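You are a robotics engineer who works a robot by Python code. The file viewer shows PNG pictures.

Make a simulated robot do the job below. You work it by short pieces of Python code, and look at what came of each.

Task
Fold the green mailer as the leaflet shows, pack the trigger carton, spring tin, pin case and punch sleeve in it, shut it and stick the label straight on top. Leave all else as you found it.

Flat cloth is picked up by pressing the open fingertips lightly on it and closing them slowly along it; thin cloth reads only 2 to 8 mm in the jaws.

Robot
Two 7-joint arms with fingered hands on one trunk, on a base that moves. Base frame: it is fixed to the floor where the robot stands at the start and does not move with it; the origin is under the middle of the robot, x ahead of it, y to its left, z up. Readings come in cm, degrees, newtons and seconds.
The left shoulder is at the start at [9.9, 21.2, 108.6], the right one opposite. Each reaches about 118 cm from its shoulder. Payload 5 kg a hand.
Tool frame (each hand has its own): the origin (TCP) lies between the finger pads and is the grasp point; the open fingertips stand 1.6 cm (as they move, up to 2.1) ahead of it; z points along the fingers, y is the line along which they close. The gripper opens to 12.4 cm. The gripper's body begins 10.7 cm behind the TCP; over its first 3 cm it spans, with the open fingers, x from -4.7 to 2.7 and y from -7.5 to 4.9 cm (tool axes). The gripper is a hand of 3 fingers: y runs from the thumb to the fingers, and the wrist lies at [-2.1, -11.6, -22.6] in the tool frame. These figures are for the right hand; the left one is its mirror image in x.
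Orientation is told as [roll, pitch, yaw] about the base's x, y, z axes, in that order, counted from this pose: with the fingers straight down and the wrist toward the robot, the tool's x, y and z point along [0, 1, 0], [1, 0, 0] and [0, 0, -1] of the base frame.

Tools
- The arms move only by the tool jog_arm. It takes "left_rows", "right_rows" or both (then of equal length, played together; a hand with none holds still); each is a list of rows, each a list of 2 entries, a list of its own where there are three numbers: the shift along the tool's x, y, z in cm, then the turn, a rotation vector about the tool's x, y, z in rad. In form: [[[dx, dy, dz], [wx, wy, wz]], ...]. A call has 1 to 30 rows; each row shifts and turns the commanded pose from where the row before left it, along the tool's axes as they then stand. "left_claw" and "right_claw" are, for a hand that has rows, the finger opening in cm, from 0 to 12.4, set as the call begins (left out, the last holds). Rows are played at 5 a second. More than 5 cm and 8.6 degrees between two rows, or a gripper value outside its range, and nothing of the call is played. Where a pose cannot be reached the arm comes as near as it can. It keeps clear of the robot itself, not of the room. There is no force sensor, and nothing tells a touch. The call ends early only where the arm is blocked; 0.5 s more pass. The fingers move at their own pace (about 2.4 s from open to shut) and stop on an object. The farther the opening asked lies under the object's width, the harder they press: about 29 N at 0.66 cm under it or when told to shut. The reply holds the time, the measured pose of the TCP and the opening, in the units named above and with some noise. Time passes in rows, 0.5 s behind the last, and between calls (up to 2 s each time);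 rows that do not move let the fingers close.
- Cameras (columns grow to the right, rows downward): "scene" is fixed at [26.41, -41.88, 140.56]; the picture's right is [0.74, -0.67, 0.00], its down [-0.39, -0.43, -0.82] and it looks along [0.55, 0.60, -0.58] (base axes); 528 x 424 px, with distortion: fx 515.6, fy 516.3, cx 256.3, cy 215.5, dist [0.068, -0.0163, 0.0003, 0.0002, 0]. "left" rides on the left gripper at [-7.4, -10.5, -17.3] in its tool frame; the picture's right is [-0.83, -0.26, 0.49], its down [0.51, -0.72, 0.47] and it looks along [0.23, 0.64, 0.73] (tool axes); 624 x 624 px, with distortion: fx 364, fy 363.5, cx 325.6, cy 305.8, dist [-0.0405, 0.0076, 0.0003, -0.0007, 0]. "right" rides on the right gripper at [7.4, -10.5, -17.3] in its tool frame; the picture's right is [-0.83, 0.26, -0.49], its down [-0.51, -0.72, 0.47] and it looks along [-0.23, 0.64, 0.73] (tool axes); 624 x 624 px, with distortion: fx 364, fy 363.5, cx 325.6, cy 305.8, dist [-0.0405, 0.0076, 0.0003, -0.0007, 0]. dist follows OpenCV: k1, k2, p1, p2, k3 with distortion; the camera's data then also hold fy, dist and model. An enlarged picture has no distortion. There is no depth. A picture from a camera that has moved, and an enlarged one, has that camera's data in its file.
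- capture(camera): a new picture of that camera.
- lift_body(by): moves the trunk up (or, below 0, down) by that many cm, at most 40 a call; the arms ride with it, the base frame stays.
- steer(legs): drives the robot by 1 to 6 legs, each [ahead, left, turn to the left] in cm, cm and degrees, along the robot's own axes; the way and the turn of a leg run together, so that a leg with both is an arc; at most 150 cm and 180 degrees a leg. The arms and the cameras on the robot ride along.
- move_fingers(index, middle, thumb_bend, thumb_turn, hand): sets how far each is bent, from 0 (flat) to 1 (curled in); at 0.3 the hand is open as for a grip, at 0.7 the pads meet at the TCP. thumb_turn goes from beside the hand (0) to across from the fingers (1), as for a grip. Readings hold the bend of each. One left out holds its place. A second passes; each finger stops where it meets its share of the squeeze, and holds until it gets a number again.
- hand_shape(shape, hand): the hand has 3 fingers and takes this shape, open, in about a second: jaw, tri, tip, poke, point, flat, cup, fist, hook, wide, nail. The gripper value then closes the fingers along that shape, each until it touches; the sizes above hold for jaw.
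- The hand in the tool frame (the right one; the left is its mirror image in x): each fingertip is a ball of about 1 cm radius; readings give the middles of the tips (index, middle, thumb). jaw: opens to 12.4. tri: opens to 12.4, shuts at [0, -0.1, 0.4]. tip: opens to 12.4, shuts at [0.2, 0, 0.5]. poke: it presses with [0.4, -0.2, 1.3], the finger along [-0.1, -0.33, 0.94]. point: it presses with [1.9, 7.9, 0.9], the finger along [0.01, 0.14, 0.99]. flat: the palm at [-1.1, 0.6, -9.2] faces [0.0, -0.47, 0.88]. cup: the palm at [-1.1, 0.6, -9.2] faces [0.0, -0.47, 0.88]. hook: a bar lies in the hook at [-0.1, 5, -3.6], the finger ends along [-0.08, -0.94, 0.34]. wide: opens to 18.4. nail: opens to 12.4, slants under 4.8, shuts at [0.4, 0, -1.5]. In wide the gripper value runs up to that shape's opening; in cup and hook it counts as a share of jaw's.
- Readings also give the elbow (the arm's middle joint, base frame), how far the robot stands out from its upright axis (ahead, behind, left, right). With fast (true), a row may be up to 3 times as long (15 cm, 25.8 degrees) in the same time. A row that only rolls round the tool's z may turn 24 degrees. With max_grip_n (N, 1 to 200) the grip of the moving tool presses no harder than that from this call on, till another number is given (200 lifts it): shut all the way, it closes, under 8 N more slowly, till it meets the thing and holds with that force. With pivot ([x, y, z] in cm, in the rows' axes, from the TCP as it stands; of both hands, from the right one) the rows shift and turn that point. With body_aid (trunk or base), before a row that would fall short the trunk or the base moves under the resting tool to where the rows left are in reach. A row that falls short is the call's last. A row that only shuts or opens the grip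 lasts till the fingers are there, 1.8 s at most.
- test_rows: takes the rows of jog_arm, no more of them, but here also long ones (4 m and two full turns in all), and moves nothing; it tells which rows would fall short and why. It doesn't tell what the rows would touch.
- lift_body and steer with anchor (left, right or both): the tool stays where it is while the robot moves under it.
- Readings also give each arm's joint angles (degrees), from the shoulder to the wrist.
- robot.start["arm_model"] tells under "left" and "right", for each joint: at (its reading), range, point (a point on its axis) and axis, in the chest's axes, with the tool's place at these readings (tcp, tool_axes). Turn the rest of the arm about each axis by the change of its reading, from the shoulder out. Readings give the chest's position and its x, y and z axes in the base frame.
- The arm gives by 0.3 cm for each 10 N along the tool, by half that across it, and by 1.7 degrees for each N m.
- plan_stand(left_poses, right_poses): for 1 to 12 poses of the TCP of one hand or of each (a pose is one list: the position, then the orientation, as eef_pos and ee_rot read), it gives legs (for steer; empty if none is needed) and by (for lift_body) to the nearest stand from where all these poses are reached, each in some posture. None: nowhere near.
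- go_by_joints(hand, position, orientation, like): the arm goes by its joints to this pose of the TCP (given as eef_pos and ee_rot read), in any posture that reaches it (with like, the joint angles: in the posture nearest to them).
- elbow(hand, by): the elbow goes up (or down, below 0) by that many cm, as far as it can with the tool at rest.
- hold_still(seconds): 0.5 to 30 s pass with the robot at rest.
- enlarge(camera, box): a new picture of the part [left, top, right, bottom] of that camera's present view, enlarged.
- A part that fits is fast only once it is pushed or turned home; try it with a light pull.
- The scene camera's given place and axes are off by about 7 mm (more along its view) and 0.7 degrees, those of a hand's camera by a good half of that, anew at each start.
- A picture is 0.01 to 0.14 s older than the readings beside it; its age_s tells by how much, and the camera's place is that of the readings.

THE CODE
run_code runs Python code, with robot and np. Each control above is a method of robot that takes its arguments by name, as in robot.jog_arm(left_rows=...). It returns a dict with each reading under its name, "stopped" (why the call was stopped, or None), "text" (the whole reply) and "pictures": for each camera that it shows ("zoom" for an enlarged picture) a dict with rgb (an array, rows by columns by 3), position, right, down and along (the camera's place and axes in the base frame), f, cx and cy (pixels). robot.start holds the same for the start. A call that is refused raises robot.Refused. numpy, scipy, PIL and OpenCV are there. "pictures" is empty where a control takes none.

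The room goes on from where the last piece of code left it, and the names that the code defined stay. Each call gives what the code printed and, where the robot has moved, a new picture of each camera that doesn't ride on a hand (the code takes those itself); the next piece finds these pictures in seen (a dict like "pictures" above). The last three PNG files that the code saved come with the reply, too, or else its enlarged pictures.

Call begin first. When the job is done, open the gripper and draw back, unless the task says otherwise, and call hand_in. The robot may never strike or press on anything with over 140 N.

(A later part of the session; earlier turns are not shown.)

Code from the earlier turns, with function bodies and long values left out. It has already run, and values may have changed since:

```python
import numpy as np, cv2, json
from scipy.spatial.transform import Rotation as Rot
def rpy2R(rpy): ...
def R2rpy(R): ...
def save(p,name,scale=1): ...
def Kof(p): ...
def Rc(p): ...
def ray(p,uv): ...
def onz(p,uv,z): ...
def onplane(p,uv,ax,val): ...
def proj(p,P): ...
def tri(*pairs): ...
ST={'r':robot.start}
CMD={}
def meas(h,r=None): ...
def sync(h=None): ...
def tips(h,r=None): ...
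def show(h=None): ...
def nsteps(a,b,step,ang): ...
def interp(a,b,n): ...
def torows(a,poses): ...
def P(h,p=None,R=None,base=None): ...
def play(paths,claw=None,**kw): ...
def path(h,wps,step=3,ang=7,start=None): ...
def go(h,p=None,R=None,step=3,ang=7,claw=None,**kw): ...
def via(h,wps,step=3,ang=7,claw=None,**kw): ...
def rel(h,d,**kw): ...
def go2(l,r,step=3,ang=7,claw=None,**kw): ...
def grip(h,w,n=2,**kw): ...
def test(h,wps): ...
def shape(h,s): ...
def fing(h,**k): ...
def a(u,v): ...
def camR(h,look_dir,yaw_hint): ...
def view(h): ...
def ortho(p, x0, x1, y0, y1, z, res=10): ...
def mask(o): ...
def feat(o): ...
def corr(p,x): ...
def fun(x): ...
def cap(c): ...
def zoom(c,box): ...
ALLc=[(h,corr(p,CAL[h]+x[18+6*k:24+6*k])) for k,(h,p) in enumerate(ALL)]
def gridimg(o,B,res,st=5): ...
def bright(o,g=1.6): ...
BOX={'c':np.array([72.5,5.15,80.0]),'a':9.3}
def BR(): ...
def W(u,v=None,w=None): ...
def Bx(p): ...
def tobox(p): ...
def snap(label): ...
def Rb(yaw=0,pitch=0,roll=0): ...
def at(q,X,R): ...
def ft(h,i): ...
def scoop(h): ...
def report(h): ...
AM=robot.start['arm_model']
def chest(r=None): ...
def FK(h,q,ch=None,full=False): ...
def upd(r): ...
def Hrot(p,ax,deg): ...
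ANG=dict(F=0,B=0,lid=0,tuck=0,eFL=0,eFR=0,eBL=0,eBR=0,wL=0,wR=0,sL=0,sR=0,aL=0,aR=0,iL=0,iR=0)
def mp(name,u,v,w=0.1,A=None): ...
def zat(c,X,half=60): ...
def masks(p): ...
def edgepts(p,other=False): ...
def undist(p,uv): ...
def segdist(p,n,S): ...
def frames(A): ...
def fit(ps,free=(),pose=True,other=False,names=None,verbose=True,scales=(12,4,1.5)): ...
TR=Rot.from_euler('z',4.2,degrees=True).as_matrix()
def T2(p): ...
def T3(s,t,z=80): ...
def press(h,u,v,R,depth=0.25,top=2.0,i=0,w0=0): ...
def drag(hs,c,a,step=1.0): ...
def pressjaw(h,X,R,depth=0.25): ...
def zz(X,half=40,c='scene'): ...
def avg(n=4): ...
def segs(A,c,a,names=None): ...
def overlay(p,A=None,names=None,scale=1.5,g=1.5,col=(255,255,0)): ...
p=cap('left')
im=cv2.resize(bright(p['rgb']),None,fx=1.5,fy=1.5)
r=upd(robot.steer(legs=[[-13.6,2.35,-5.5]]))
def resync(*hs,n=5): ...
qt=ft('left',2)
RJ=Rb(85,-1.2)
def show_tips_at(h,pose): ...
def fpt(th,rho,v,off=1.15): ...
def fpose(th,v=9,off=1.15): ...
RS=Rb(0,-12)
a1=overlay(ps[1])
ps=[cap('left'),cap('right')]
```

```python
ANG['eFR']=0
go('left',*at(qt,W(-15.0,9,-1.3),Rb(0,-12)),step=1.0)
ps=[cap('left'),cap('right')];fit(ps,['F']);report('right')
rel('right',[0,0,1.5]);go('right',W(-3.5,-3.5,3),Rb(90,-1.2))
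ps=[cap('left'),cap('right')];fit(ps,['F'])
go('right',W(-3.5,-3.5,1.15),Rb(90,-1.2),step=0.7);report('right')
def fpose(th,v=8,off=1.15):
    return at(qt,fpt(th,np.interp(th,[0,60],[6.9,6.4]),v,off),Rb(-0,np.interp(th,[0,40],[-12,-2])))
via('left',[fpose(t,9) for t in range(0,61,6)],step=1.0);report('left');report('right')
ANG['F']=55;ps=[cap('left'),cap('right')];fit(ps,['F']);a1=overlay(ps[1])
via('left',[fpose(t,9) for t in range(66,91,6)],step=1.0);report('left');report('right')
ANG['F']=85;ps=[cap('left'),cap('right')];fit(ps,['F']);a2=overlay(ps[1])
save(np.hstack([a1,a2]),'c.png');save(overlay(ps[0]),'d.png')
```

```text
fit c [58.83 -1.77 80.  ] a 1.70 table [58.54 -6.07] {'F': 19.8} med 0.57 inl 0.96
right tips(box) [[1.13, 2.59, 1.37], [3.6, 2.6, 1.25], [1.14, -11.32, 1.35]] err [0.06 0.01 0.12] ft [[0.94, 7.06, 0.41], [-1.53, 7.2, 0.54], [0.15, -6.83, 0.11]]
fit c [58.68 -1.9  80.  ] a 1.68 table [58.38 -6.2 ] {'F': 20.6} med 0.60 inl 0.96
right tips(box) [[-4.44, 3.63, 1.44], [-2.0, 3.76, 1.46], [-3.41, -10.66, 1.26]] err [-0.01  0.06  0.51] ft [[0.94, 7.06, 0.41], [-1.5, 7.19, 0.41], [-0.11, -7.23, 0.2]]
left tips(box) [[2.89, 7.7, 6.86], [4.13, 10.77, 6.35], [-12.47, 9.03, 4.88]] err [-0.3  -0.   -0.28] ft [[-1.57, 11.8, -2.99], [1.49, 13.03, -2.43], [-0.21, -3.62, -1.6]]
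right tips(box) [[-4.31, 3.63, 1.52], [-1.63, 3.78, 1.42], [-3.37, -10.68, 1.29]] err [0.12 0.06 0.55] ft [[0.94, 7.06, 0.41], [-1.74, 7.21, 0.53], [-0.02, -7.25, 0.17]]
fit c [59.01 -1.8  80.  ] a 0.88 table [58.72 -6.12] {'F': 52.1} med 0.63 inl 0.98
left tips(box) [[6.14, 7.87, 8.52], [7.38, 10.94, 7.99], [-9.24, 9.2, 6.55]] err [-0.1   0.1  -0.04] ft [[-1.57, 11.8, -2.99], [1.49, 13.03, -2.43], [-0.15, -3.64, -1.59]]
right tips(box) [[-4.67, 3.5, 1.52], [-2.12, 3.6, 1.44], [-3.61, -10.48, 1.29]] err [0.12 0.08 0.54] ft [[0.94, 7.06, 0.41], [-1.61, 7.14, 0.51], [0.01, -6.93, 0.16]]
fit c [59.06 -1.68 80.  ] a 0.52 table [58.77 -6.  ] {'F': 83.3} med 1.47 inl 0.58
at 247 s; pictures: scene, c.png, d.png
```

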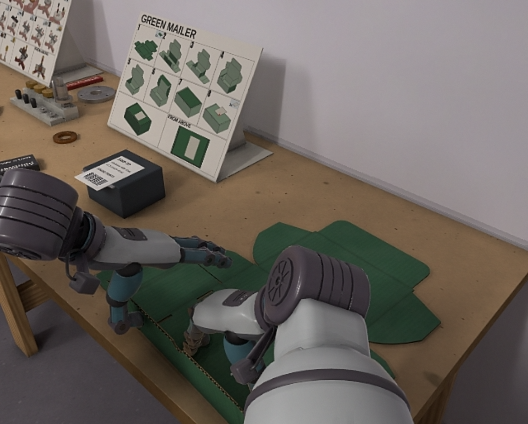

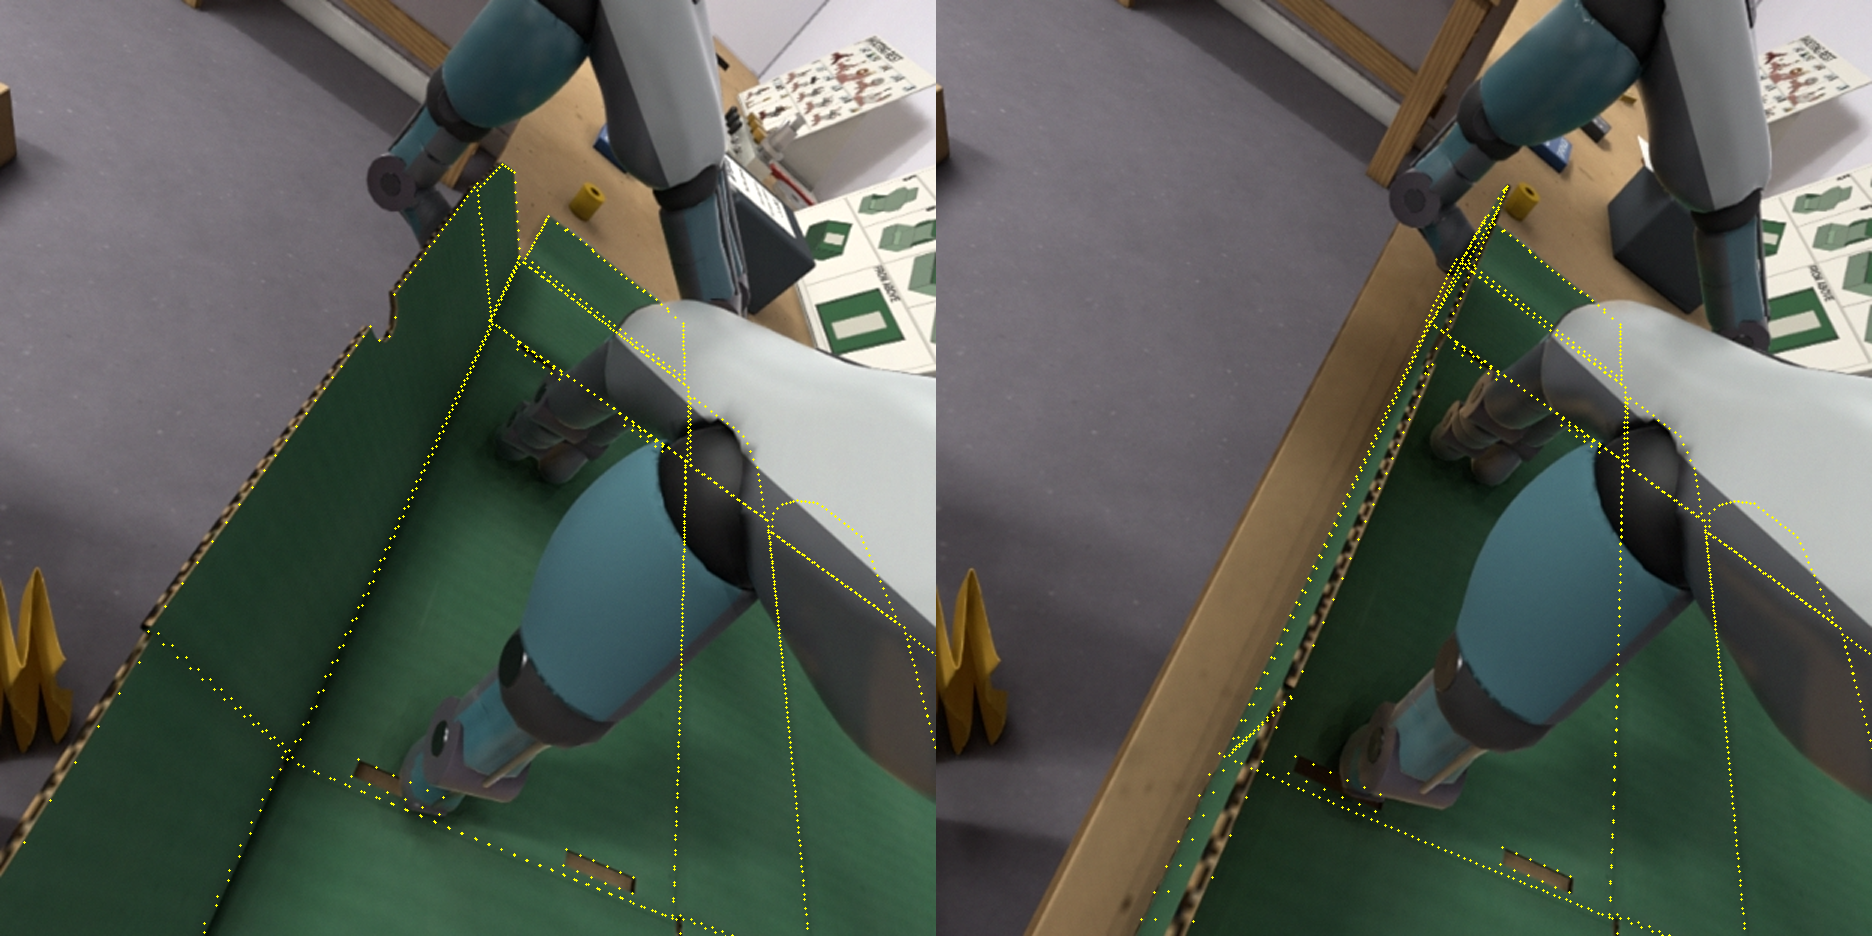

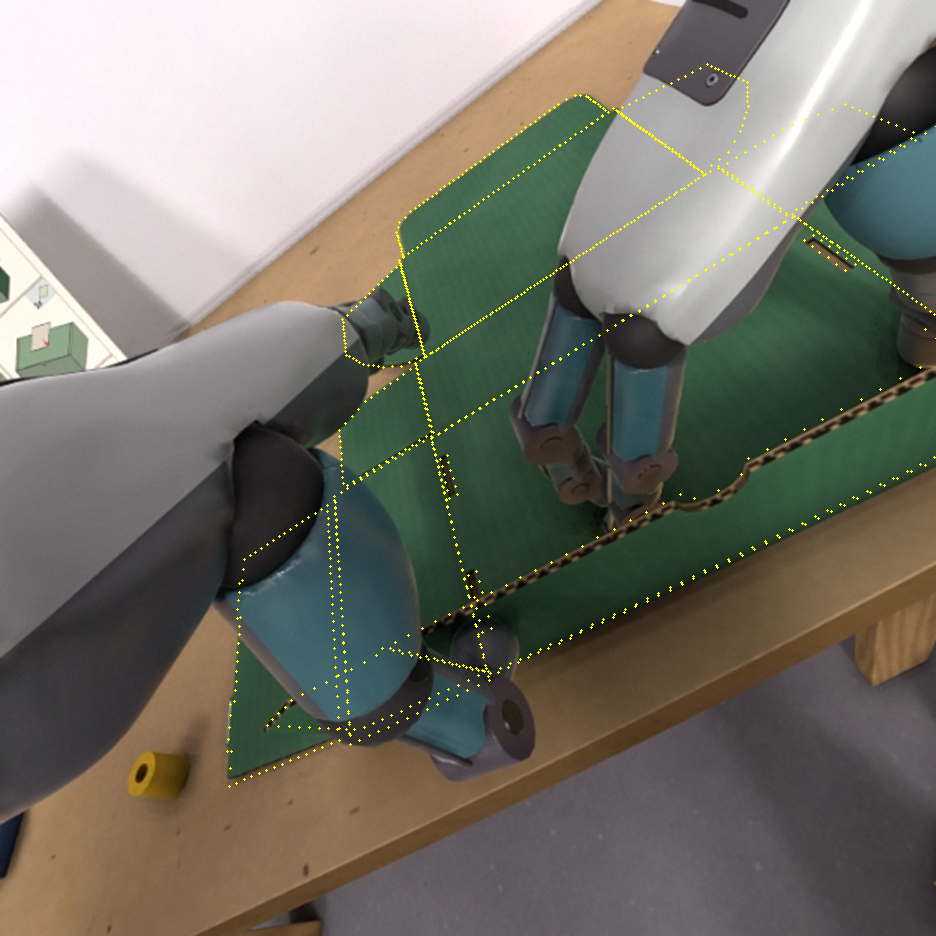

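```python
via('left',[fpose(t,9) for t in range(84,35,-8)],step=1.0)
ANG['F']=52;ps=[cap('left'),cap('right')];fit(ps,['F']);a1=overlay(ps[1]);report('left')
upd(robot.hold_still(seconds=10))
ps=[cap('left'),cap('right')];fit(ps,['F']);
save(np.hstack([a1,overlay(ps[0])]),'c.png')
```

```text
fit c [59.03 -1.55 80.  ] a -0.09 table [58.76 -5.87] {'F': 57.0} med 0.65 inl 0.84
left tips(box) [[1.2, 7.68, 5.25], [2.41, 10.75, 4.74], [-13.93, 8.75, 3.07]] err [-0.1   0.07 -0.06] ft [[-1.57, 11.8, -2.99], [1.49, 13.03, -2.43], [-0.28, -3.4, -1.56]]
fit c [59.09 -1.55 80.  ] a -0.04 table [58.82 -5.88] {'F': 56.3} med 0.93 inl 0.79
at 264 s; pictures: scene, c.png
```

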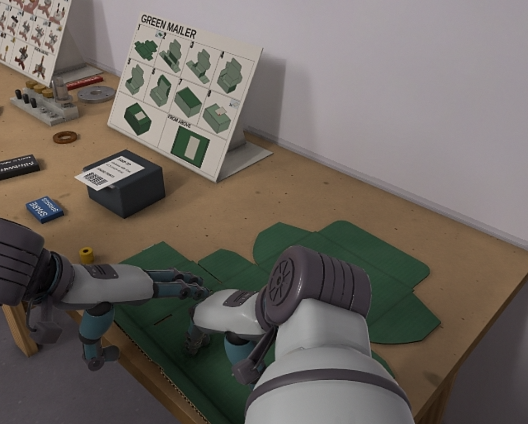

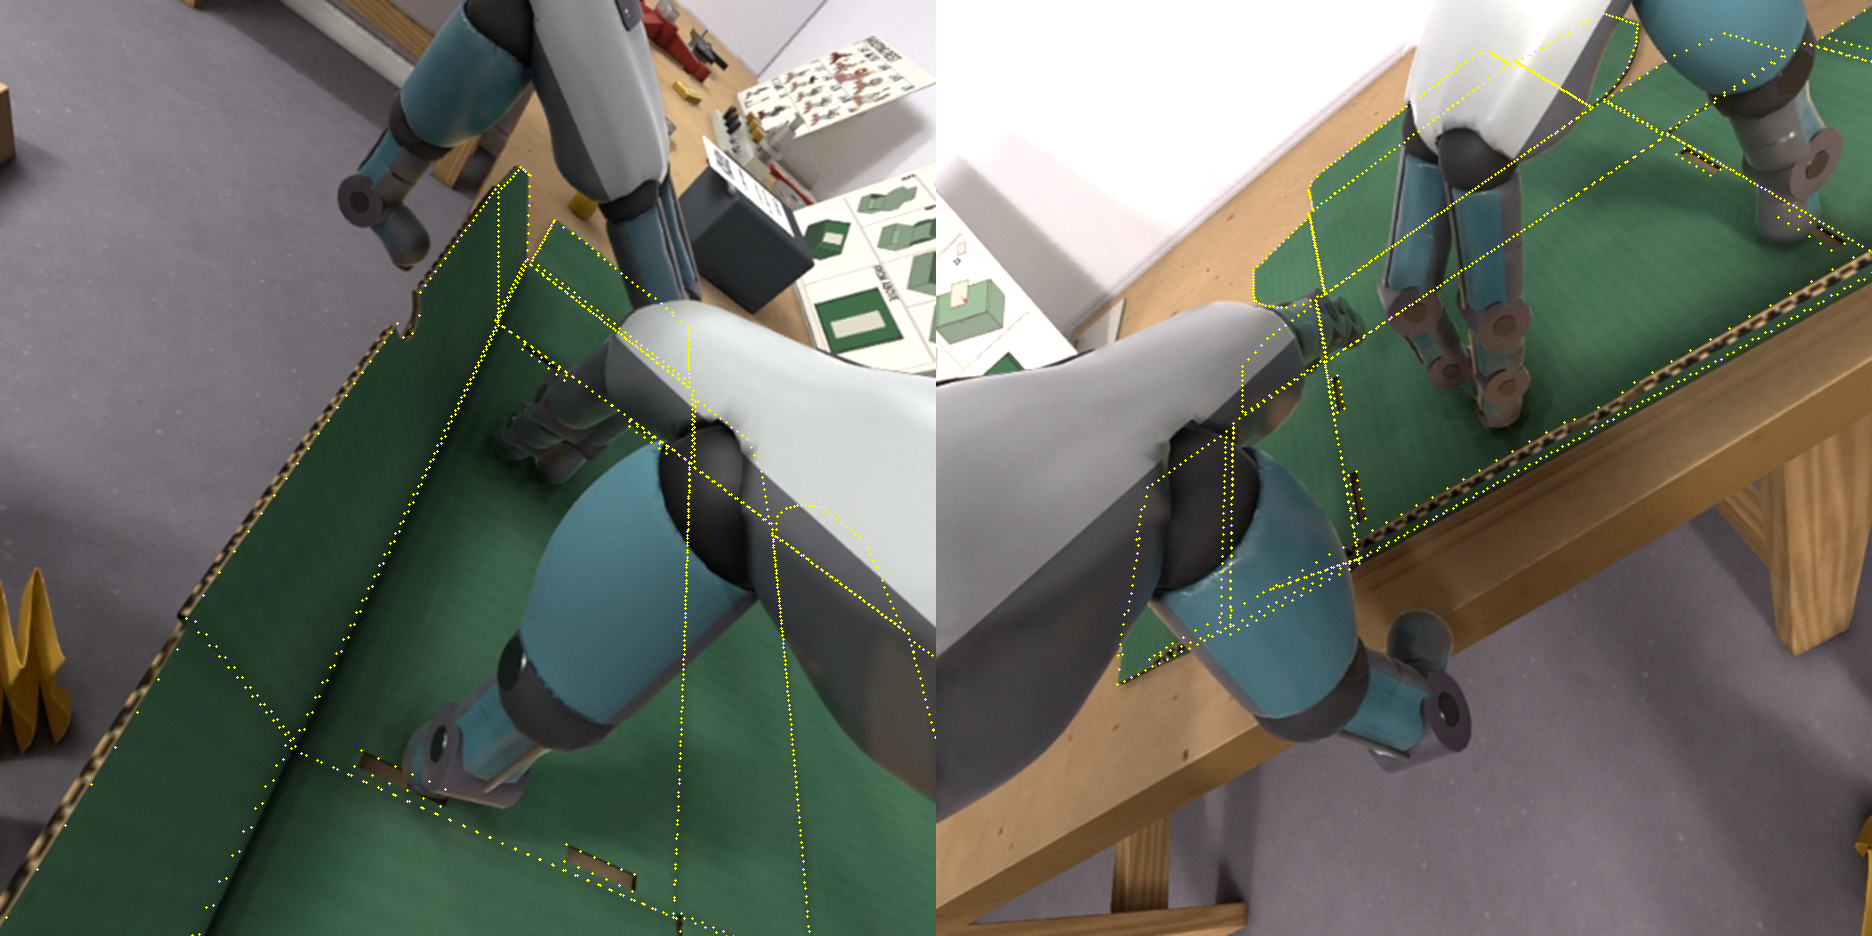

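```python
ANG['F']=56.5
via('left',[at(qt,W(-18,9,4),Rb(0,-4)),at(qt,W(-18,9,14),Rb(0,-4))])
rel('right',[0,0,14]);go('right',T3(62,-40,102),Rb(30,0))
shape('left','jaw');grip('left',5,5);print(ST['r']['left_fingertips'])
ps=[cap('left'),cap('right'),cap('scene')];fit(ps,['F'])
th=ANG['F'];RP=Rb(0,-(90-th))
Xg=fpt(th,5.3,3,off=0)
test('left',[(Xg-RP[:,2]*8,RP),(Xg,RP)])
via('left',[(Xg-RP[:,2]*8,RP),(Xg,RP)],step=2);show('left');report('left')
save(np.hstack([overlay(cap('left')),overlay(cap('right'))]),'c.png')
```

```text
[[-0.84, 3.52, 0.58], [1.51, 3.47, 0.5], [-0.05, -3.54, 0.48]]
fit c [59.2  -1.64 80.  ] a 0.00 table [58.92 -5.97] {'F': 56.2} med 0.44 inl 1.00
every row is in reach
left fingertips at the last pose, as now bent (base frame): [[51.6, 0.6, 86.0], [51.6, 2.9, 86.0], [45.7, 1.3, 82.2]]
left t 280.5 pos [48.43  1.34 84.58] rpy [-0.4, -33.7, 0.3] w 4.96 err [-0.07 -0.02  0.02] [-0.3  0.1  0.1] 
   J [73.2, 41.9, -79.2, 126.2, -17.6, -77.9, 83.3] elb [13.08, 45.94, 96.52] bend [0.54, 0.54, 0.54, 1.0]
left tips(box) [[-7.52, 2.15, 6.06], [-7.61, 4.5, 6.08], [-13.45, 2.91, 2.22]] err [-0.07 -0.02  0.02] ft [[-0.84, 3.52, 0.58], [1.51, 3.47, 0.5], [-0.05, -3.54, 0.48]]
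at 281 s; pictures: scene, c.png
```

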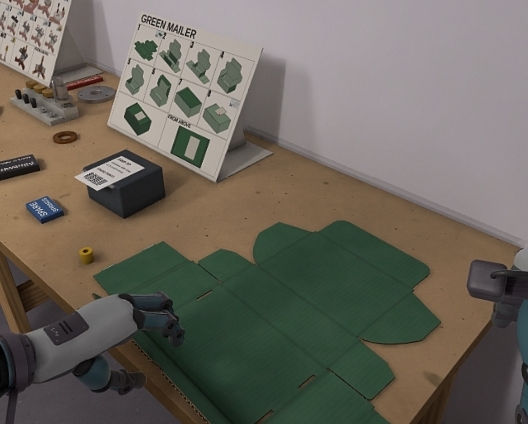

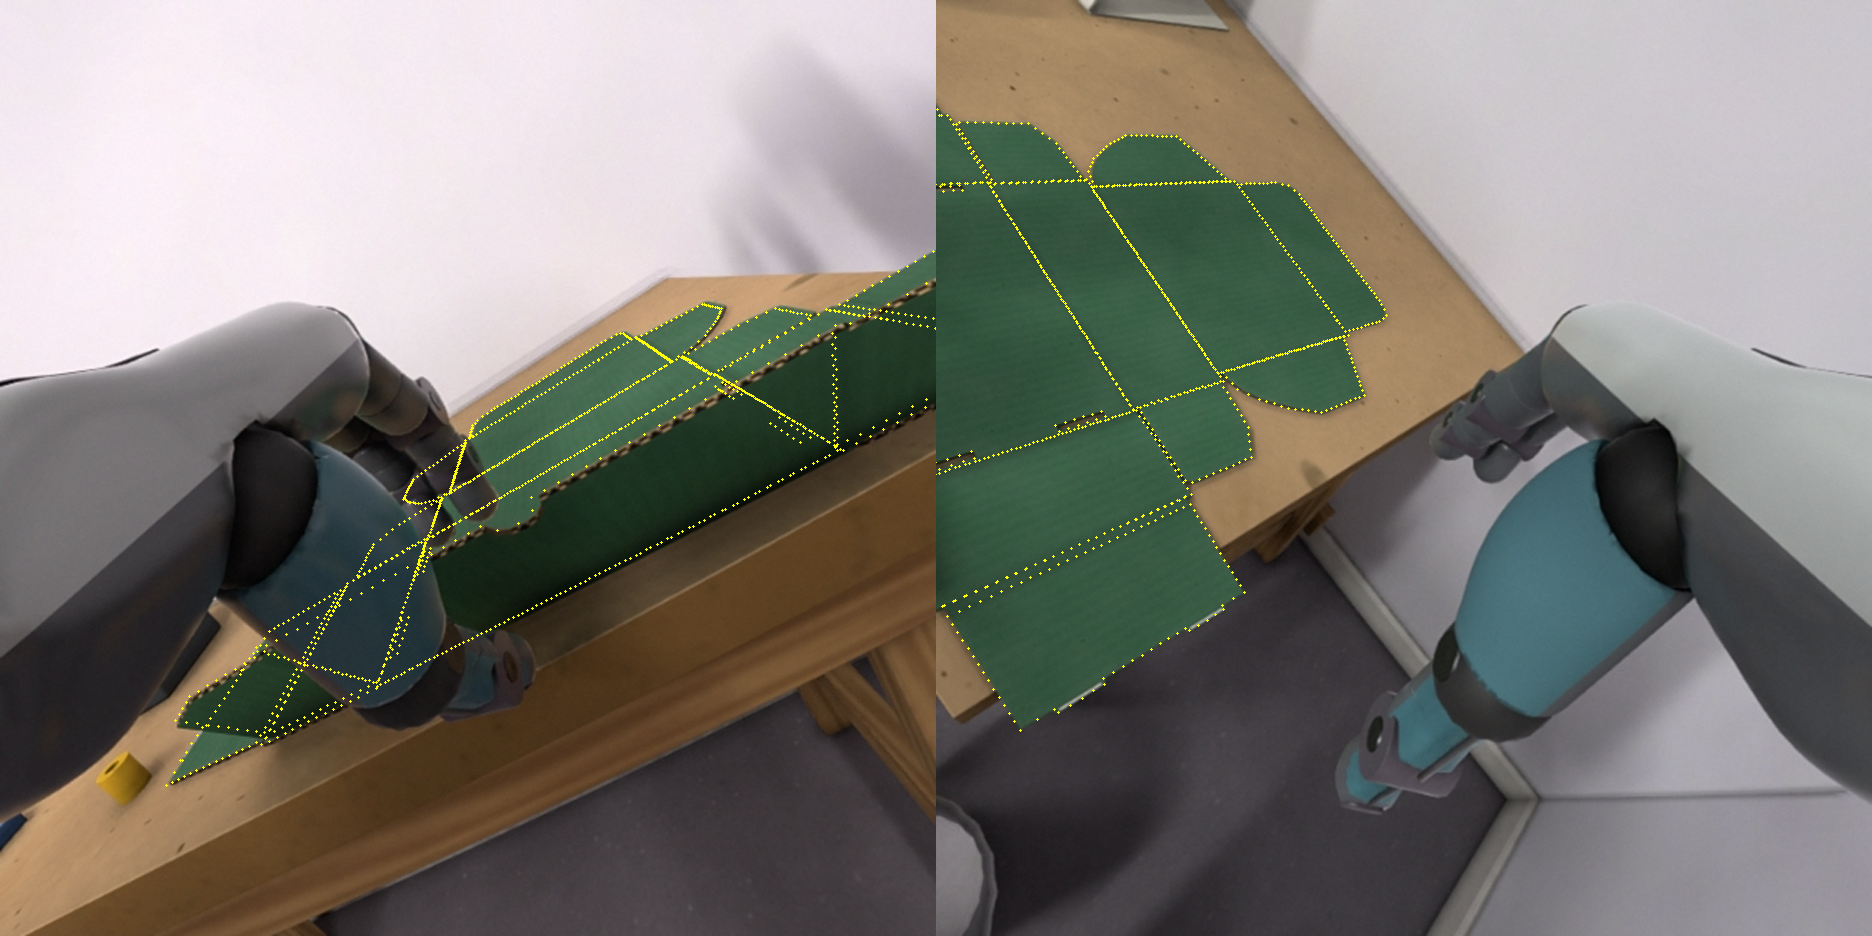

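```python
grip('left',0,4,max_grip_n=15);report('left');print(ST['r']['left_gripper_width'])
rel('left',[0,0,0.4])
drag(['left'],T3(61.5,-13.5),-6,step=1.0)
rel('left',[0,0,-0.4])
ps=[cap('left'),cap('right'),cap('scene')];fit(ps,['F']);report('left');show('left')
save(np.hstack([overlay(ps[0]),overlay(ps[1])]),'c.png')
```

```text
left tips(box) [[-9.73, 2.1, 4.61], [-9.79, 4.42, 4.78], [-11.44, 2.95, 3.75]] err [ 0.06 -0.03  0.07] ft [[-0.87, 0.74, 0.52], [1.45, 0.8, 0.34], [-0.02, -1.15, 0.29]]
0.01
fit c [62.73 -7.6  80.  ] a 2.16 table [ 62.01 -12.17] {'F': 55.3} med 0.46 inl 0.89
left tips(box) [[-9.84, 2.06, 4.65], [-9.68, 4.34, 4.57], [-11.39, 2.95, 3.82]] err [-0.01 -0.16  0.03] ft [[-0.8, 0.8, 0.47], [1.48, 0.62, 0.43], [-0.13, -1.04, 0.23]]
left t 288.4 pos [51.99 -5.02 84.59] rpy [-0.4, -33.7, -5.9] w 0.01 err [-0.01 -0.16  0.03] [-0.3  0.1 -0.1] 
   J [76.3, 35.8, -79.8, 120.1, -14.8, -72.3, 80.5] elb [16.98, 41.64, 96.45] bend [0.7, 0.71, 0.69, 1.0]
at 289 s; pictures: scene, c.png
```

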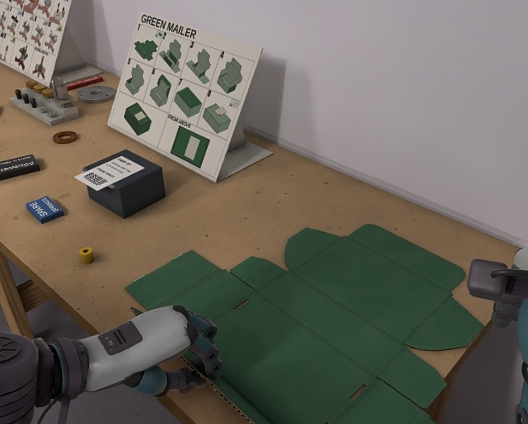

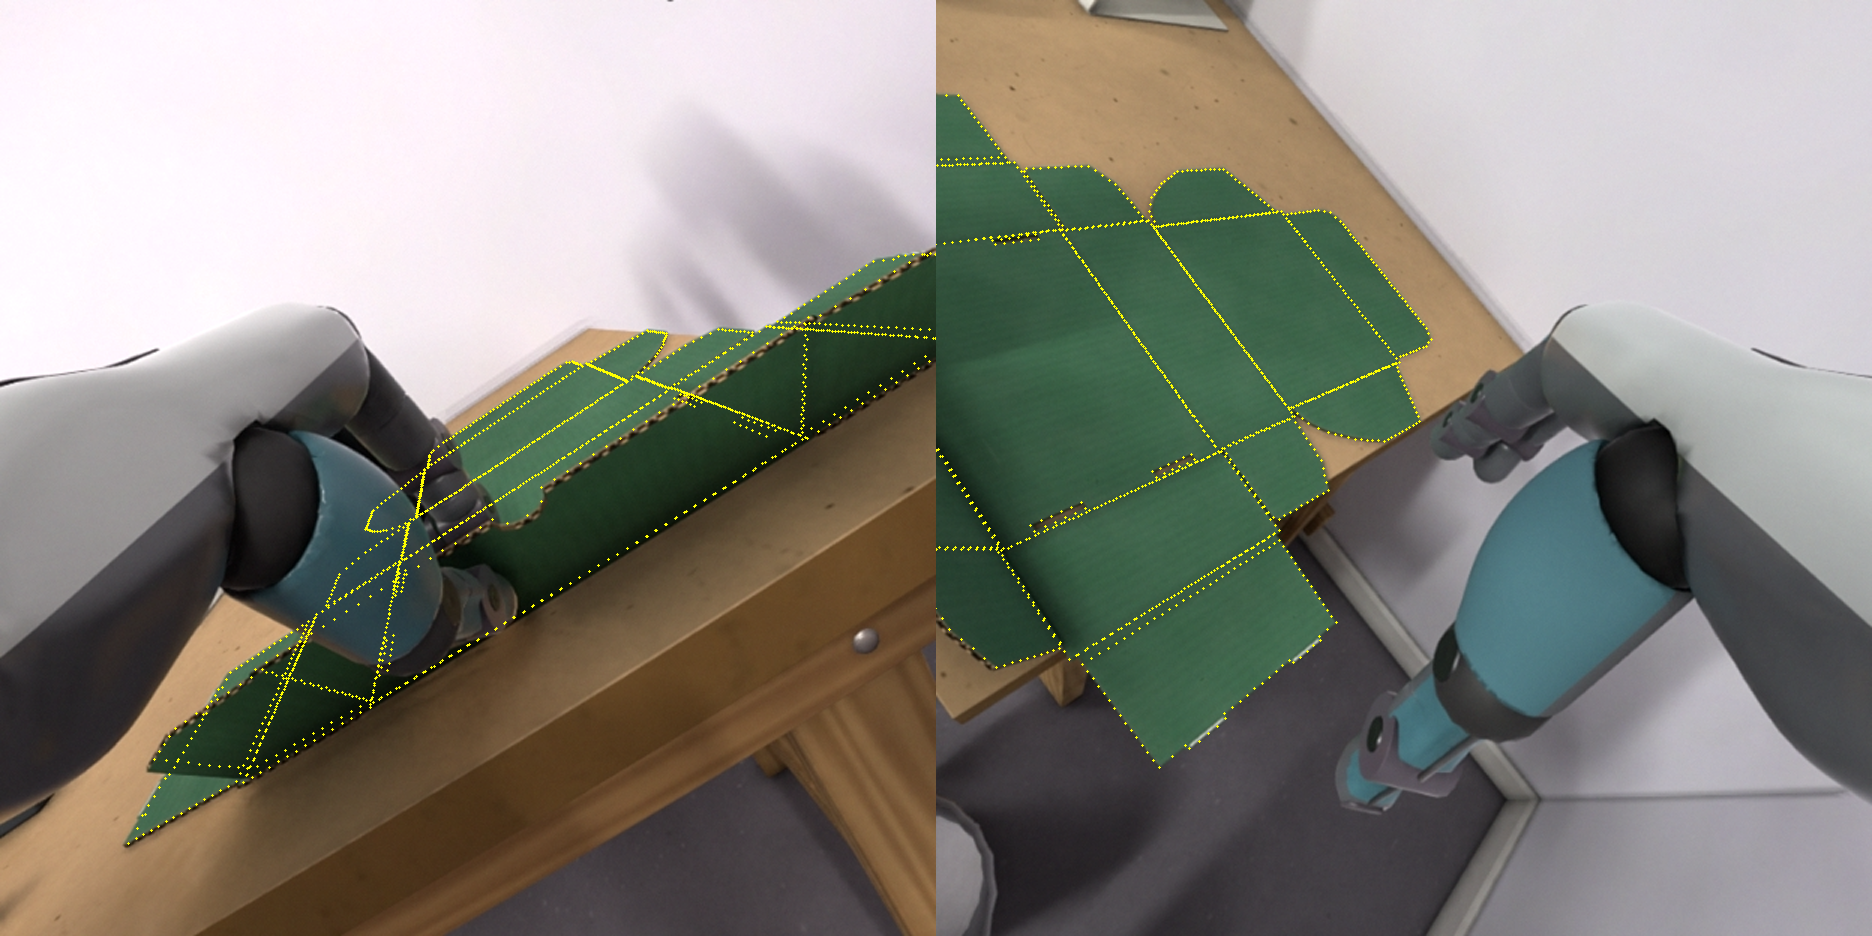

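```python
rel('left',[0,0,0.4]);rel('left',TR@[0,-6.5,0],step=1);rel('left',TR@[0,2.0,0],step=1);rel('left',[0,0,-0.4])
BOX['c']=T3(62,-17.5);BOX['a']=-2
ps=[cap('left'),cap('right'),cap('scene')];fit(ps,['F'],scales=(25,12,4,1.5))
grip('left',5,5,max_grip_n=200);rel('left',-CMD['left'][1][:,2]*9)
shape('right','point');upd(robot.hold_still(seconds=1.5))
ps=[cap('left'),cap('right'),cap('scene')];fit(ps,['F']);print(ST['r']['right_fingertips'])
save(np.hstack([overlay(ps[0]),overlay(ps[1])]),'c.png')
for n,(u,v) in dict(wing=(24,-17.87),ear=(12,-19.15),wall=(12,-11.9)).items(): print(n,T2(W(u,v,0)))
qp=ft('right',0)
for w in [at(qp,W(22,-16,-1.5),Rb(90,-45)),at(qp,W(18,-14,8),Rb(105,-45)),at(qp,W(12,-9,6),Rb(120,-40)),at(qp,W(6,-9,7),Rb(110,-30))]: test('right',[w])
```

```text
fit c [ 62.9  -12.71  80.  ] a -1.49 table [ 61.8  -17.28] {'F': 55.4} med 0.54 inl 0.83
fit c [ 62.89 -12.72  80.  ] a -1.56 table [ 61.79 -17.29] {'F': 54.9} med 0.47 inl 0.89
[[1.87, 7.18, 0.38], [-1.41, -0.8, -6.87], [2.23, 3.63, -3.22]]
wing [ 83.87 -37.48]
ear [ 71.8  -37.55]
wall [ 72.53 -30.34]
right hand would fall short: row 1 (row 1: the arm is stretched; short by 12.2 cm and 25.0 degrees; no clear posture reaches the last pose from here; it does with the base 20.0 cm ahead and 0.0 to the left and the trunk moved by -30.0; with body_aid the robot looks for a place from which the rows are in reach)
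right fingertips at the last pose, as now bent (base frame): [[84.5, -29.4, 78.5], [87.4, -40.3, 78.0], [83.9, -34.4, 78.6]]
right hand would fall short: row 1 (row 1: the arm is stretched; short by 9.3 cm and 29.0 degrees; no clear posture reaches the last pose from here; it does with the base 20.0 cm ahead and 0.0 to the left and the trunk moved by -15.0; with body_aid the robot looks for a place from which the rows are in reach)
right fingertips at the last pose, as now bent (base frame): [[80.5, -27.2, 88.0], [86.2, -37.0, 87.5], [81.2, -32.2, 88.1]]
right hand would fall short: row 1 (row 1: the arm is stretched; short by 8.9 cm and 32.0 degrees; no clear posture reaches the last pose from here; it does with the base 20.0 cm ahead and 0.0 to the left and the trunk moved by -15.0; with body_aid the robot looks for a place from which the rows are in reach)
right fingertips at the last pose, as now bent (base frame): [[74.7, -22.1, 86.0], [82.6, -30.0, 86.5], [76.6, -26.7, 86.5]]
right hand would fall short: row 1 (row 1: the arm is stretched; short by 2.4 cm and 9.0 degrees; the last pose is in reach with the trunk moved by -10.0 cm; with body_aid the robot looks for a place from which the rows are in reach)
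right fingertips at the last pose, as now bent (base frame): [[68.7, -21.9, 87.0], [75.1, -30.9, 89.3], [69.7, -26.6, 88.4]]
at 304 s; pictures: scene, c.png
```

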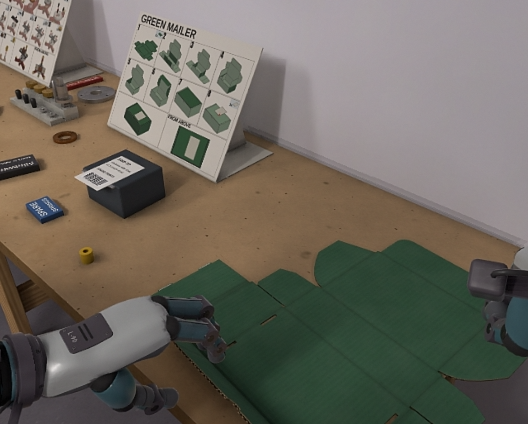

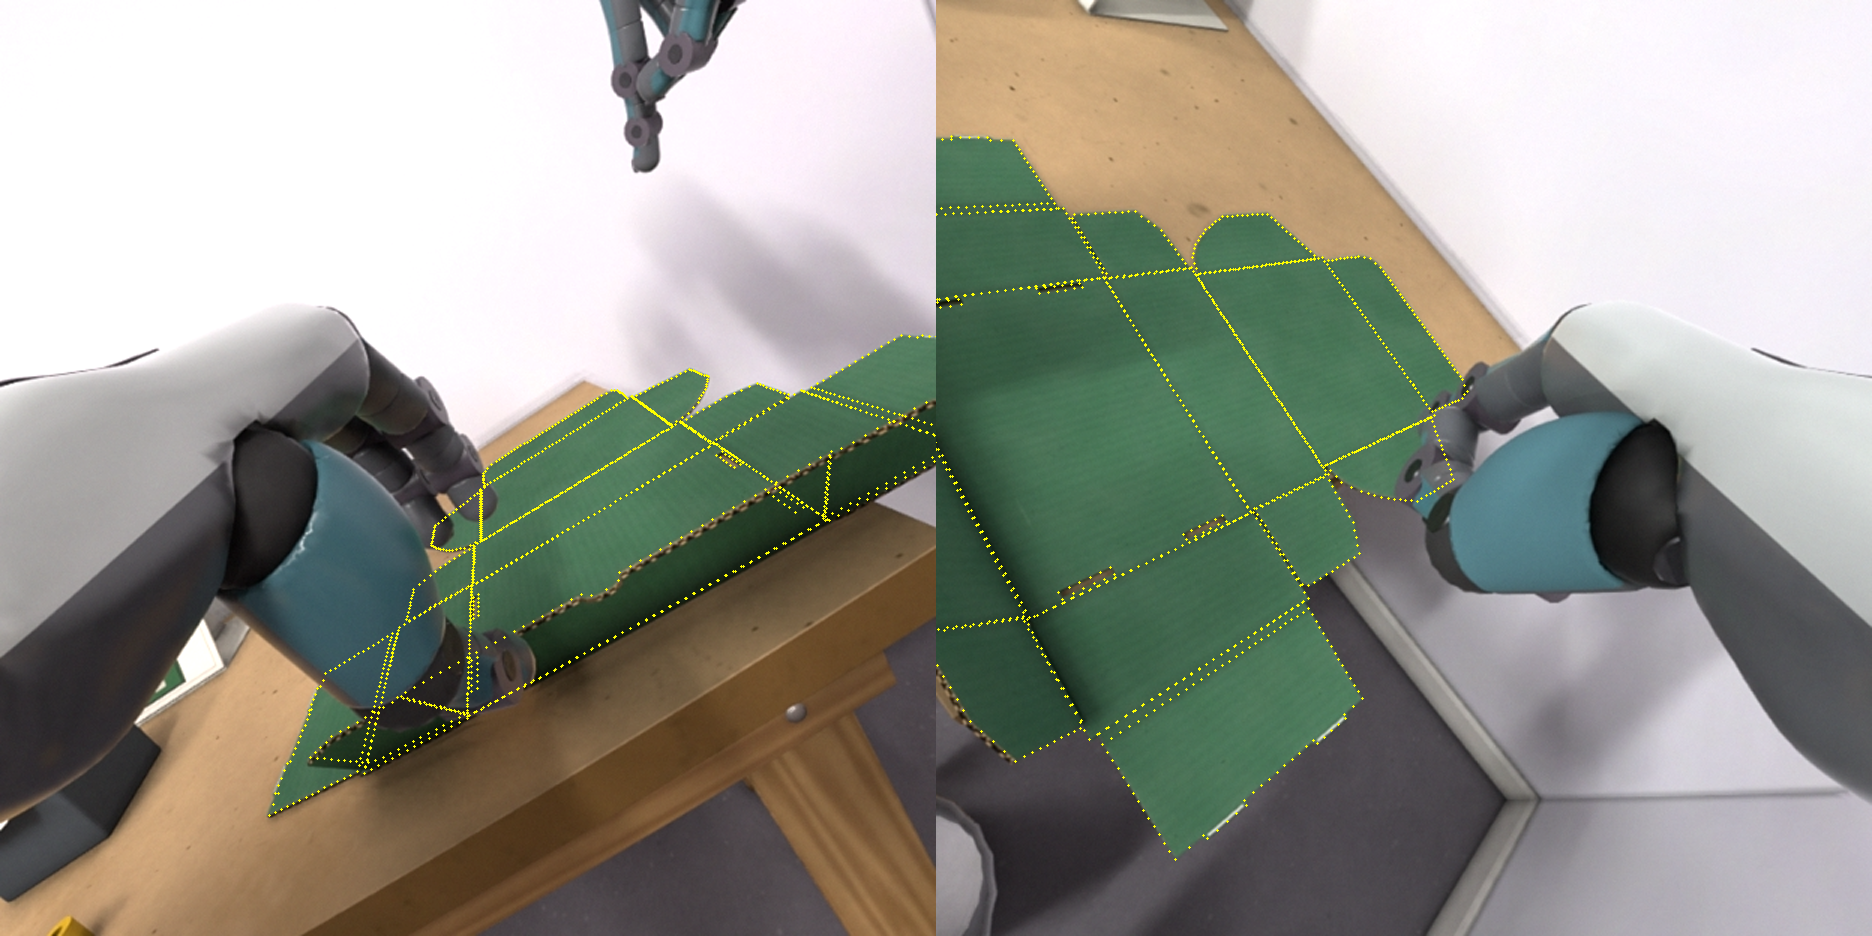

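```python
A4,A5=ALLc[4][1],ALLc[5][1]
print('bin rim near',tri((A4,(200,570)),(A5,(945-624,562))))
for z in (25,35): print(z,[onz(A4,uv,z).round(0).tolist() for uv in [(138,500),(200,570),(262,500),(200,435)]])
print('gold',[onz(A4,uv,0).round(0).tolist() for uv in [(62,452),(66,484),(150,425),(146,448)]])
print('toes',onz(A4,(85,505),2),onz(A4,(15,478),2))
def IK(h,pose,q0,ch=None,it=60):
    q=np.array(q0,float);lo,hi=np.array(AM[h]['range']).T;q0=q.copy()
    for k in range(it):
        p,R,pts,axs=FK(h,q,ch,True)
        e=np.r_[pose[0]-p,30*Rot.from_matrix(pose[1]@R.T).as_rotvec()]
        if np.linalg.norm(e)<0.02: break
        J=np.vstack([np.cross(axs,p-pts).T,30*axs.T]);wt=np.ones(7)
        for _ in range(2):
            Jw=J*wt;dq=wt*(Jw.T@np.linalg.solve(Jw@Jw.T+4*np.eye(6),e*min(1,10/np.linalg.norm(e))))
            qn=q+np.degrees(dq);bad=(qn<lo+2)|(qn>hi-2)
            if not bad.any(): break
            wt[bad]=0
        q=np.clip(qn,lo+2,hi-2)
    return q,np.linalg.norm(e)
def stand(x,y,hd,trunk):
    # trunk: 0 at start, 15 now
    f=trunk/15;c=np.array([8.23+(5.53-8.23)*f,0,109.7+(123.9-109.7)*f]);pit=np.degrees(np.arcsin(0.59+(0.469-0.59)*f))
    Rz=Rot.from_euler('z',hd,degrees=True).as_matrix()
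    return np.array([x,y,0])+Rz@c,Rz@Rot.from_euler('y',pit,degrees=True).as_matrix()
def chk(h,poses,ch=None,q=None):
    q=ST['r'][h+'_joint angles'] if q is None else q
    for w in poses:
        q,e=IK(h,w,q,ch);pts=FK(h,q,ch,True)[2];print('  ',h,q.round(0),'e %.1f'%e,'elb',pts[3].round(0),'wrist',pts[5].round(0))
qp=np.array([1.9,8.1,-0.2])
ws=[at(qp,W(18,-14,-1.5),Rb(80,-45)),at(qp,W(16,-12,6),Rb(95,-45)),at(qp,W(12,-9,6),Rb(110,-35)),at(qp,W(6,-9,7),Rb(105,-25))]
for s_ in [(-2,-10,-1.5,5),(-2,-10,10,5),(0,-10,8,0)]:
    print(s_);chk('right',ws,stand(*s_));chk('left',[(W(0,-2,1.3),Rb(-20,-25))],stand(*s_))
```

```text
bin rim near (array([ 15.52, -39.76,  26.45]), [0.37, 0.37])
25 [[24.0, -19.0, 25.0], [15.0, -40.0, 25.0], [35.0, -47.0, 25.0], [43.0, -25.0, 25.0]]
35 [[27.0, -19.0, 35.0], [19.0, -38.0, 35.0], [36.0, -44.0, 35.0], [43.0, -24.0, 35.0]]
gold [[21.0, 4.0, 0.0], [14.0, -2.0, 0.0], [37.0, -13.0, 0.0], [31.0, -15.0, 0.0]]
toes [11.97 -9.09  2.  ] [11.71  9.81  2.  ]
(-2, -10, -1.5, 5)
   right [ 72.  32. -26.  60. 122. -77. -88.] e 0.0 elb [ 34. -56.  83.] wrist [ 78. -57.  80.]
   right [ 82.  29. -30.  54. 123. -91. -87.] e 0.0 elb [ 40. -54.  88.] wrist [ 84. -55.  88.]
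   right [  89.   27.  -38.   54.  118. -101.  -87.] e 0.0 elb [ 44. -52.  91.] wrist [ 88. -48.  93.]
   right [ 82.  38. -37.  79. 115. -91. -74.] e 0.0 elb [ 37. -60.  90.] wrist [ 79. -47.  99.]
   left [ 85.  40. -75. 132.   5. -74.  68.] e 0.0 elb [40. 38. 90.] wrist [45. -5. 97.]
(-2, -10, 10, 5)
   right [ 60.  46. -18.  68. 130. -73. -89.] e 0.0 elb [ 34. -59.  84.] wrist [ 78. -57.  80.]
   right [ 71.  44. -23.  63. 130. -87. -86.] e 0.0 elb [ 40. -57.  88.] wrist [ 84. -55.  88.]
   right [ 80.  43. -31.  64. 124. -98. -86.] e 0.0 elb [ 44. -55.  90.] wrist [ 88. -48.  93.]
   right [ 72.  53. -30.  86. 121. -86. -75.] e 0.0 elb [ 38. -62.  92.] wrist [ 79. -47.  99.]
   left [ 88.  27. -79. 126.   7. -72.  64.] e 0.0 elb [36. 37. 89.] wrist [45. -5. 97.]
(0, -10, 8, 0)
   right [ 61.  48. -17.  77. 130. -70. -83.] e 0.0 elb [ 34. -61.  80.] wrist [ 78. -57.  80.]
   right [ 73.  46. -22.  72. 131. -85. -80.] e 0.0 elb [ 41. -59.  83.] wrist [ 84. -55.  88.]
   right [ 82.  44. -30.  72. 126. -96. -79.] e 0.0 elb [ 45. -57.  86.] wrist [ 88. -48.  93.]
   right [ 76.  54. -29.  92. 122. -86. -69.] e 0.0 elb [ 39. -64.  88.] wrist [ 79. -47.  99.]
   left [ 92.  28. -74. 133.  10. -79.  63.] e 0.0 elb [40. 37. 84.] wrist [45. -5. 97.]
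at 304 s; pictures: none, as the robot has not moved
```

```python
go('left',[45,2,100],Rb(-10,-20));go('right',[58,-42,102],Rb(50,-10))
r=upd(robot.steer(legs=[[12.8,-3.2,1]]));print(r['robot x, y, heading'])
r=upd(robot.lift_body(by=-8));sync();show()
grip('left',0,4)
RHL=Rb(-20,-25)
go('left',W(3,-5,12),RHL);go('right',*at(qp,W(18,-24,10),Rb(85,-35)));resync('left','right');show()
ps=[cap('left'),cap('right'),cap('scene')];fit(ps,['F']);print(ST['r']['left_fingertips'],ST['r']['right_fingertips'])
save(np.hstack([overlay(ps[0]),overlay(ps[1])]),'c.png')
```

```text
[-5.35, -9.41, 5.0]
left t 310.3 pos [57.83  1.25 91.94] rpy [-0.4, -19.7, -10.6] w 4.8 err [0. 0. 0.] [0. 0. 0.] 
   J [66.6, 32.5, -38.0, 138.6, 18.2, -90.9, 41.9] elb [25.24, 38.81, 82.16] bend [0.54, 0.54, 0.57, 1.0]
right t 310.3 pos [ 71.44 -42.87  94.2 ] rpy [-0.3, -9.7, 49.3] w 0.0 err [0. 0. 0.] [0. 0. 0.] 
   J [65.5, 61.3, -14.5, 102.0, 87.9, -71.6, -24.2] elb [24.43, -69.28, 97.07] bend [0.28, 1.0, 1.0, 0.86]
left resync [ 0.05 -0.08 -0.3 ] [ 0.3 -0.3  0.2] sd [0.02 0.04 0.04]
right resync [ 0.04 -0.   -0.27] [ 0.4 -0.2  0. ] sd [0.06 0.09 0.05]
left t 321.2 pos [ 65.81 -17.87  91.69] rpy [0.4, -25.1, -21.5] w 0.0 err [ 0.01  0.02 -0.01] [0. 0. 0.] 
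   J [74.7, 14.5, -50.5, 121.1, 9.6, -81.0, 37.8] elb [33.72, 24.83, 81.75] bend [0.69, 0.72, 0.7, 1.0]
right t 321.2 pos [ 81.37 -43.93  84.84] rpy [-0.2, -35.4, 83.6] w 0.0 err [-0.04 -0.03 -0.08] [ 0. -0.  0.] 
   J [81.0, 39.7, -14.5, 50.4, 110.3, -96.1, -83.2] elb [37.8, -56.57, 93.24] bend [0.28, 1.0, 1.0, 0.86]
fit c [ 62.74 -12.62  80.  ] a -1.65 table [ 61.65 -17.18] {'F': 56.2} med 0.34 inl 0.96
[[-0.71, 1.09, 0.5], [1.57, 0.29, 0.25], [0.12, -0.02, 0.15]] [[1.87, 7.18, 0.38], [-1.41, -0.8, -6.87], [2.23, 3.63, -3.22]]
at 322 s; pictures: scene, c.png
```

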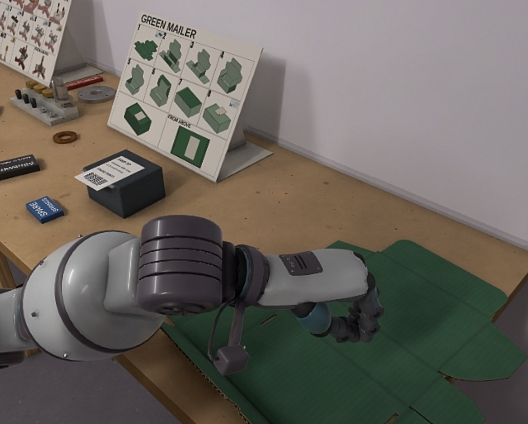

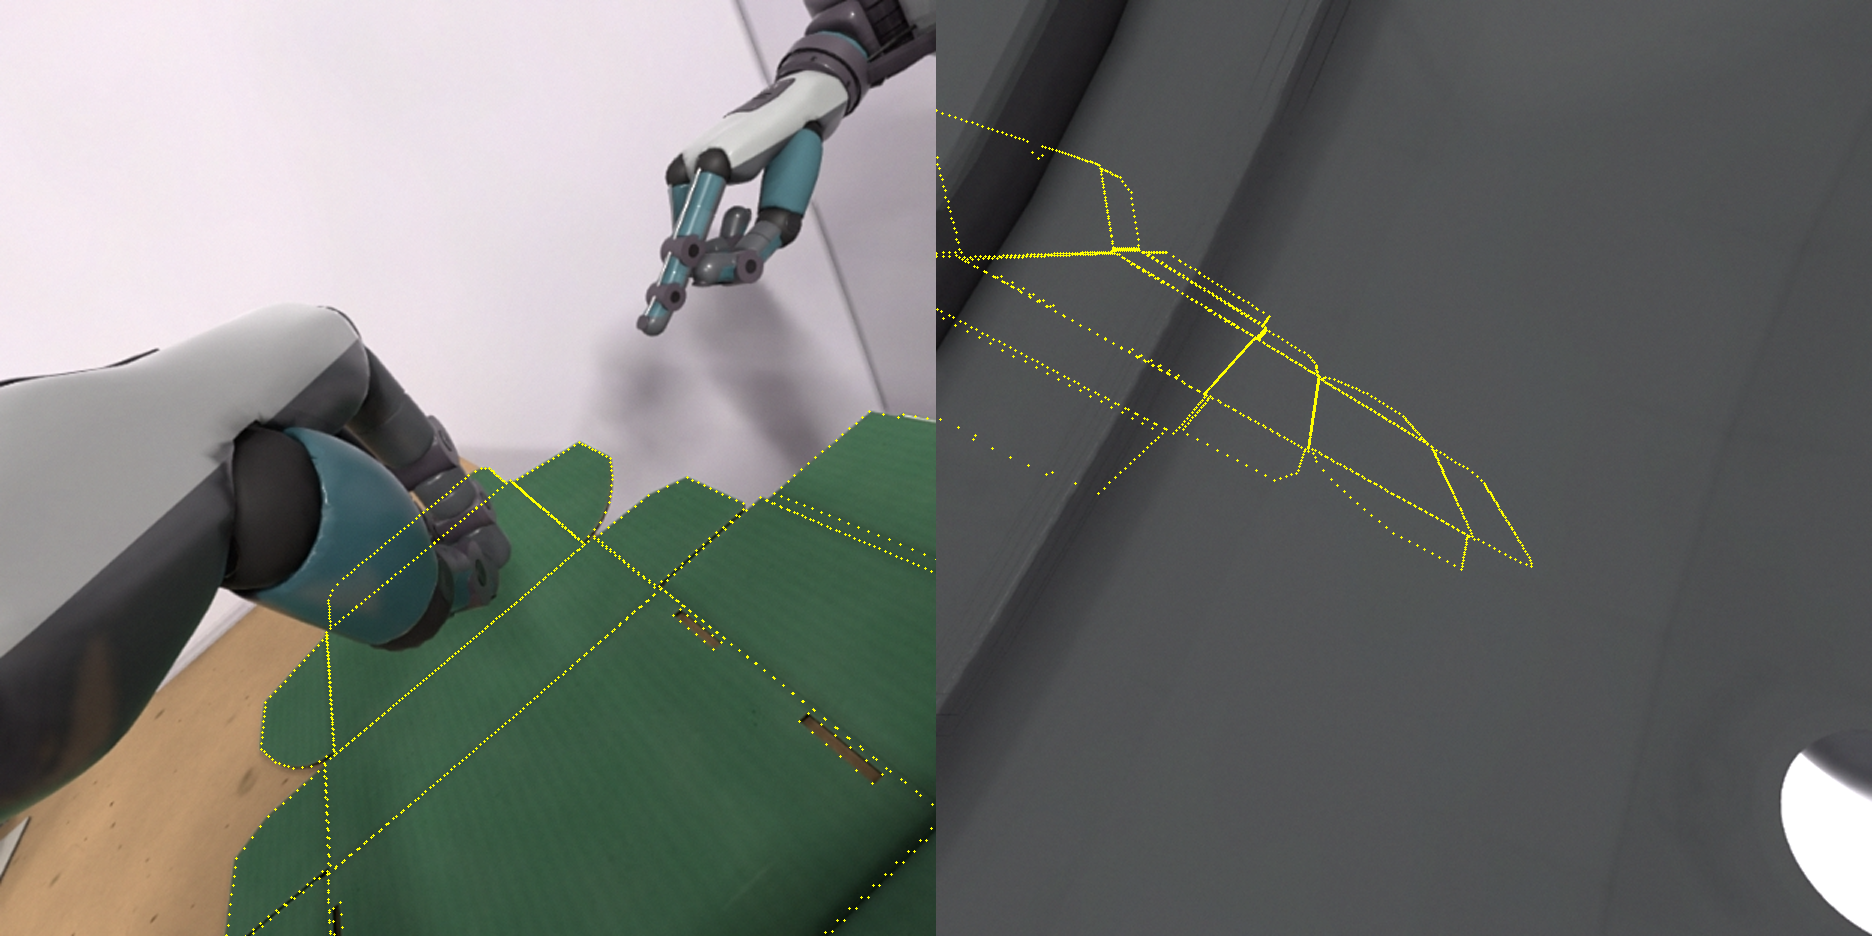

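```python
r=upd(robot.elbow(hand='left',by=22));show('left')
def hold(h,X,R,z0=2.4,depth=0.35):
    X=np.array(X,float);go(h,X+[0,0,z0+0.6],R);go(h,X+[0,0,z0],R)
    for hg in np.arange(z0-0.2,z0-2.0,-0.2):
        go(h,X+[0,0,hg],R);e=meas(h)[0][2]-CMD[h][0][2]
        if e>depth: break
    print(h,'hold at',round(hg,2),'e',round(e,2));report(h)
hold('left',W(3,-5,0),Rb(-20,-25));show('left')
qp=ft('right',0)
ws=[at(qp,W(18,-24,-2.5),Rb(85,-45)),at(qp,W(18,-13.9,-2.5),Rb(85,-45))]
test('right',ws);print(T2(W(18,-13.9,0)))
```

```text
left t 324.2 pos [ 65.8  -17.92  91.74] rpy [0.4, -25.2, -21.5] w 0.0 err [-0.   -0.03  0.04] [-0.  -0.1  0. ] 
   J [107.0, 27.4, -84.5, 121.1, 18.7, -72.0, 73.0] elb [42.4, 34.96, 103.86] bend [0.67, 0.71, 0.7, 1.0]
left hold at 1.2 e 0.53
left tips(box) [[3.98, -5.93, 1.63], [3.8, -3.76, 1.5], [3.1, -4.87, 1.8]] err [-0.09  0.01  0.53] ft [[-0.51, 1.16, 0.65], [1.46, 0.27, 0.38], [0.18, 0.15, -0.01]]
left t 329.1 pos [ 65.51 -17.69  81.73] rpy [-0.1, -25.1, -21.8] w 0.0 err [-0.09  0.01  0.53] [-0.1 -0.1 -0.2] 
   J [99.5, 28.0, -89.2, 117.6, 8.2, -66.2, 75.9] elb [40.0, 35.36, 98.35] bend [0.67, 0.71, 0.7, 1.0]
every row is in reach
right fingertips at the last pose, as now bent (base frame): [[80.4, -27.0, 77.5], [82.3, -38.1, 77.0], [79.3, -31.9, 77.6]]
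[ 78.14 -32.84]
at 329 s; pictures: scene
```

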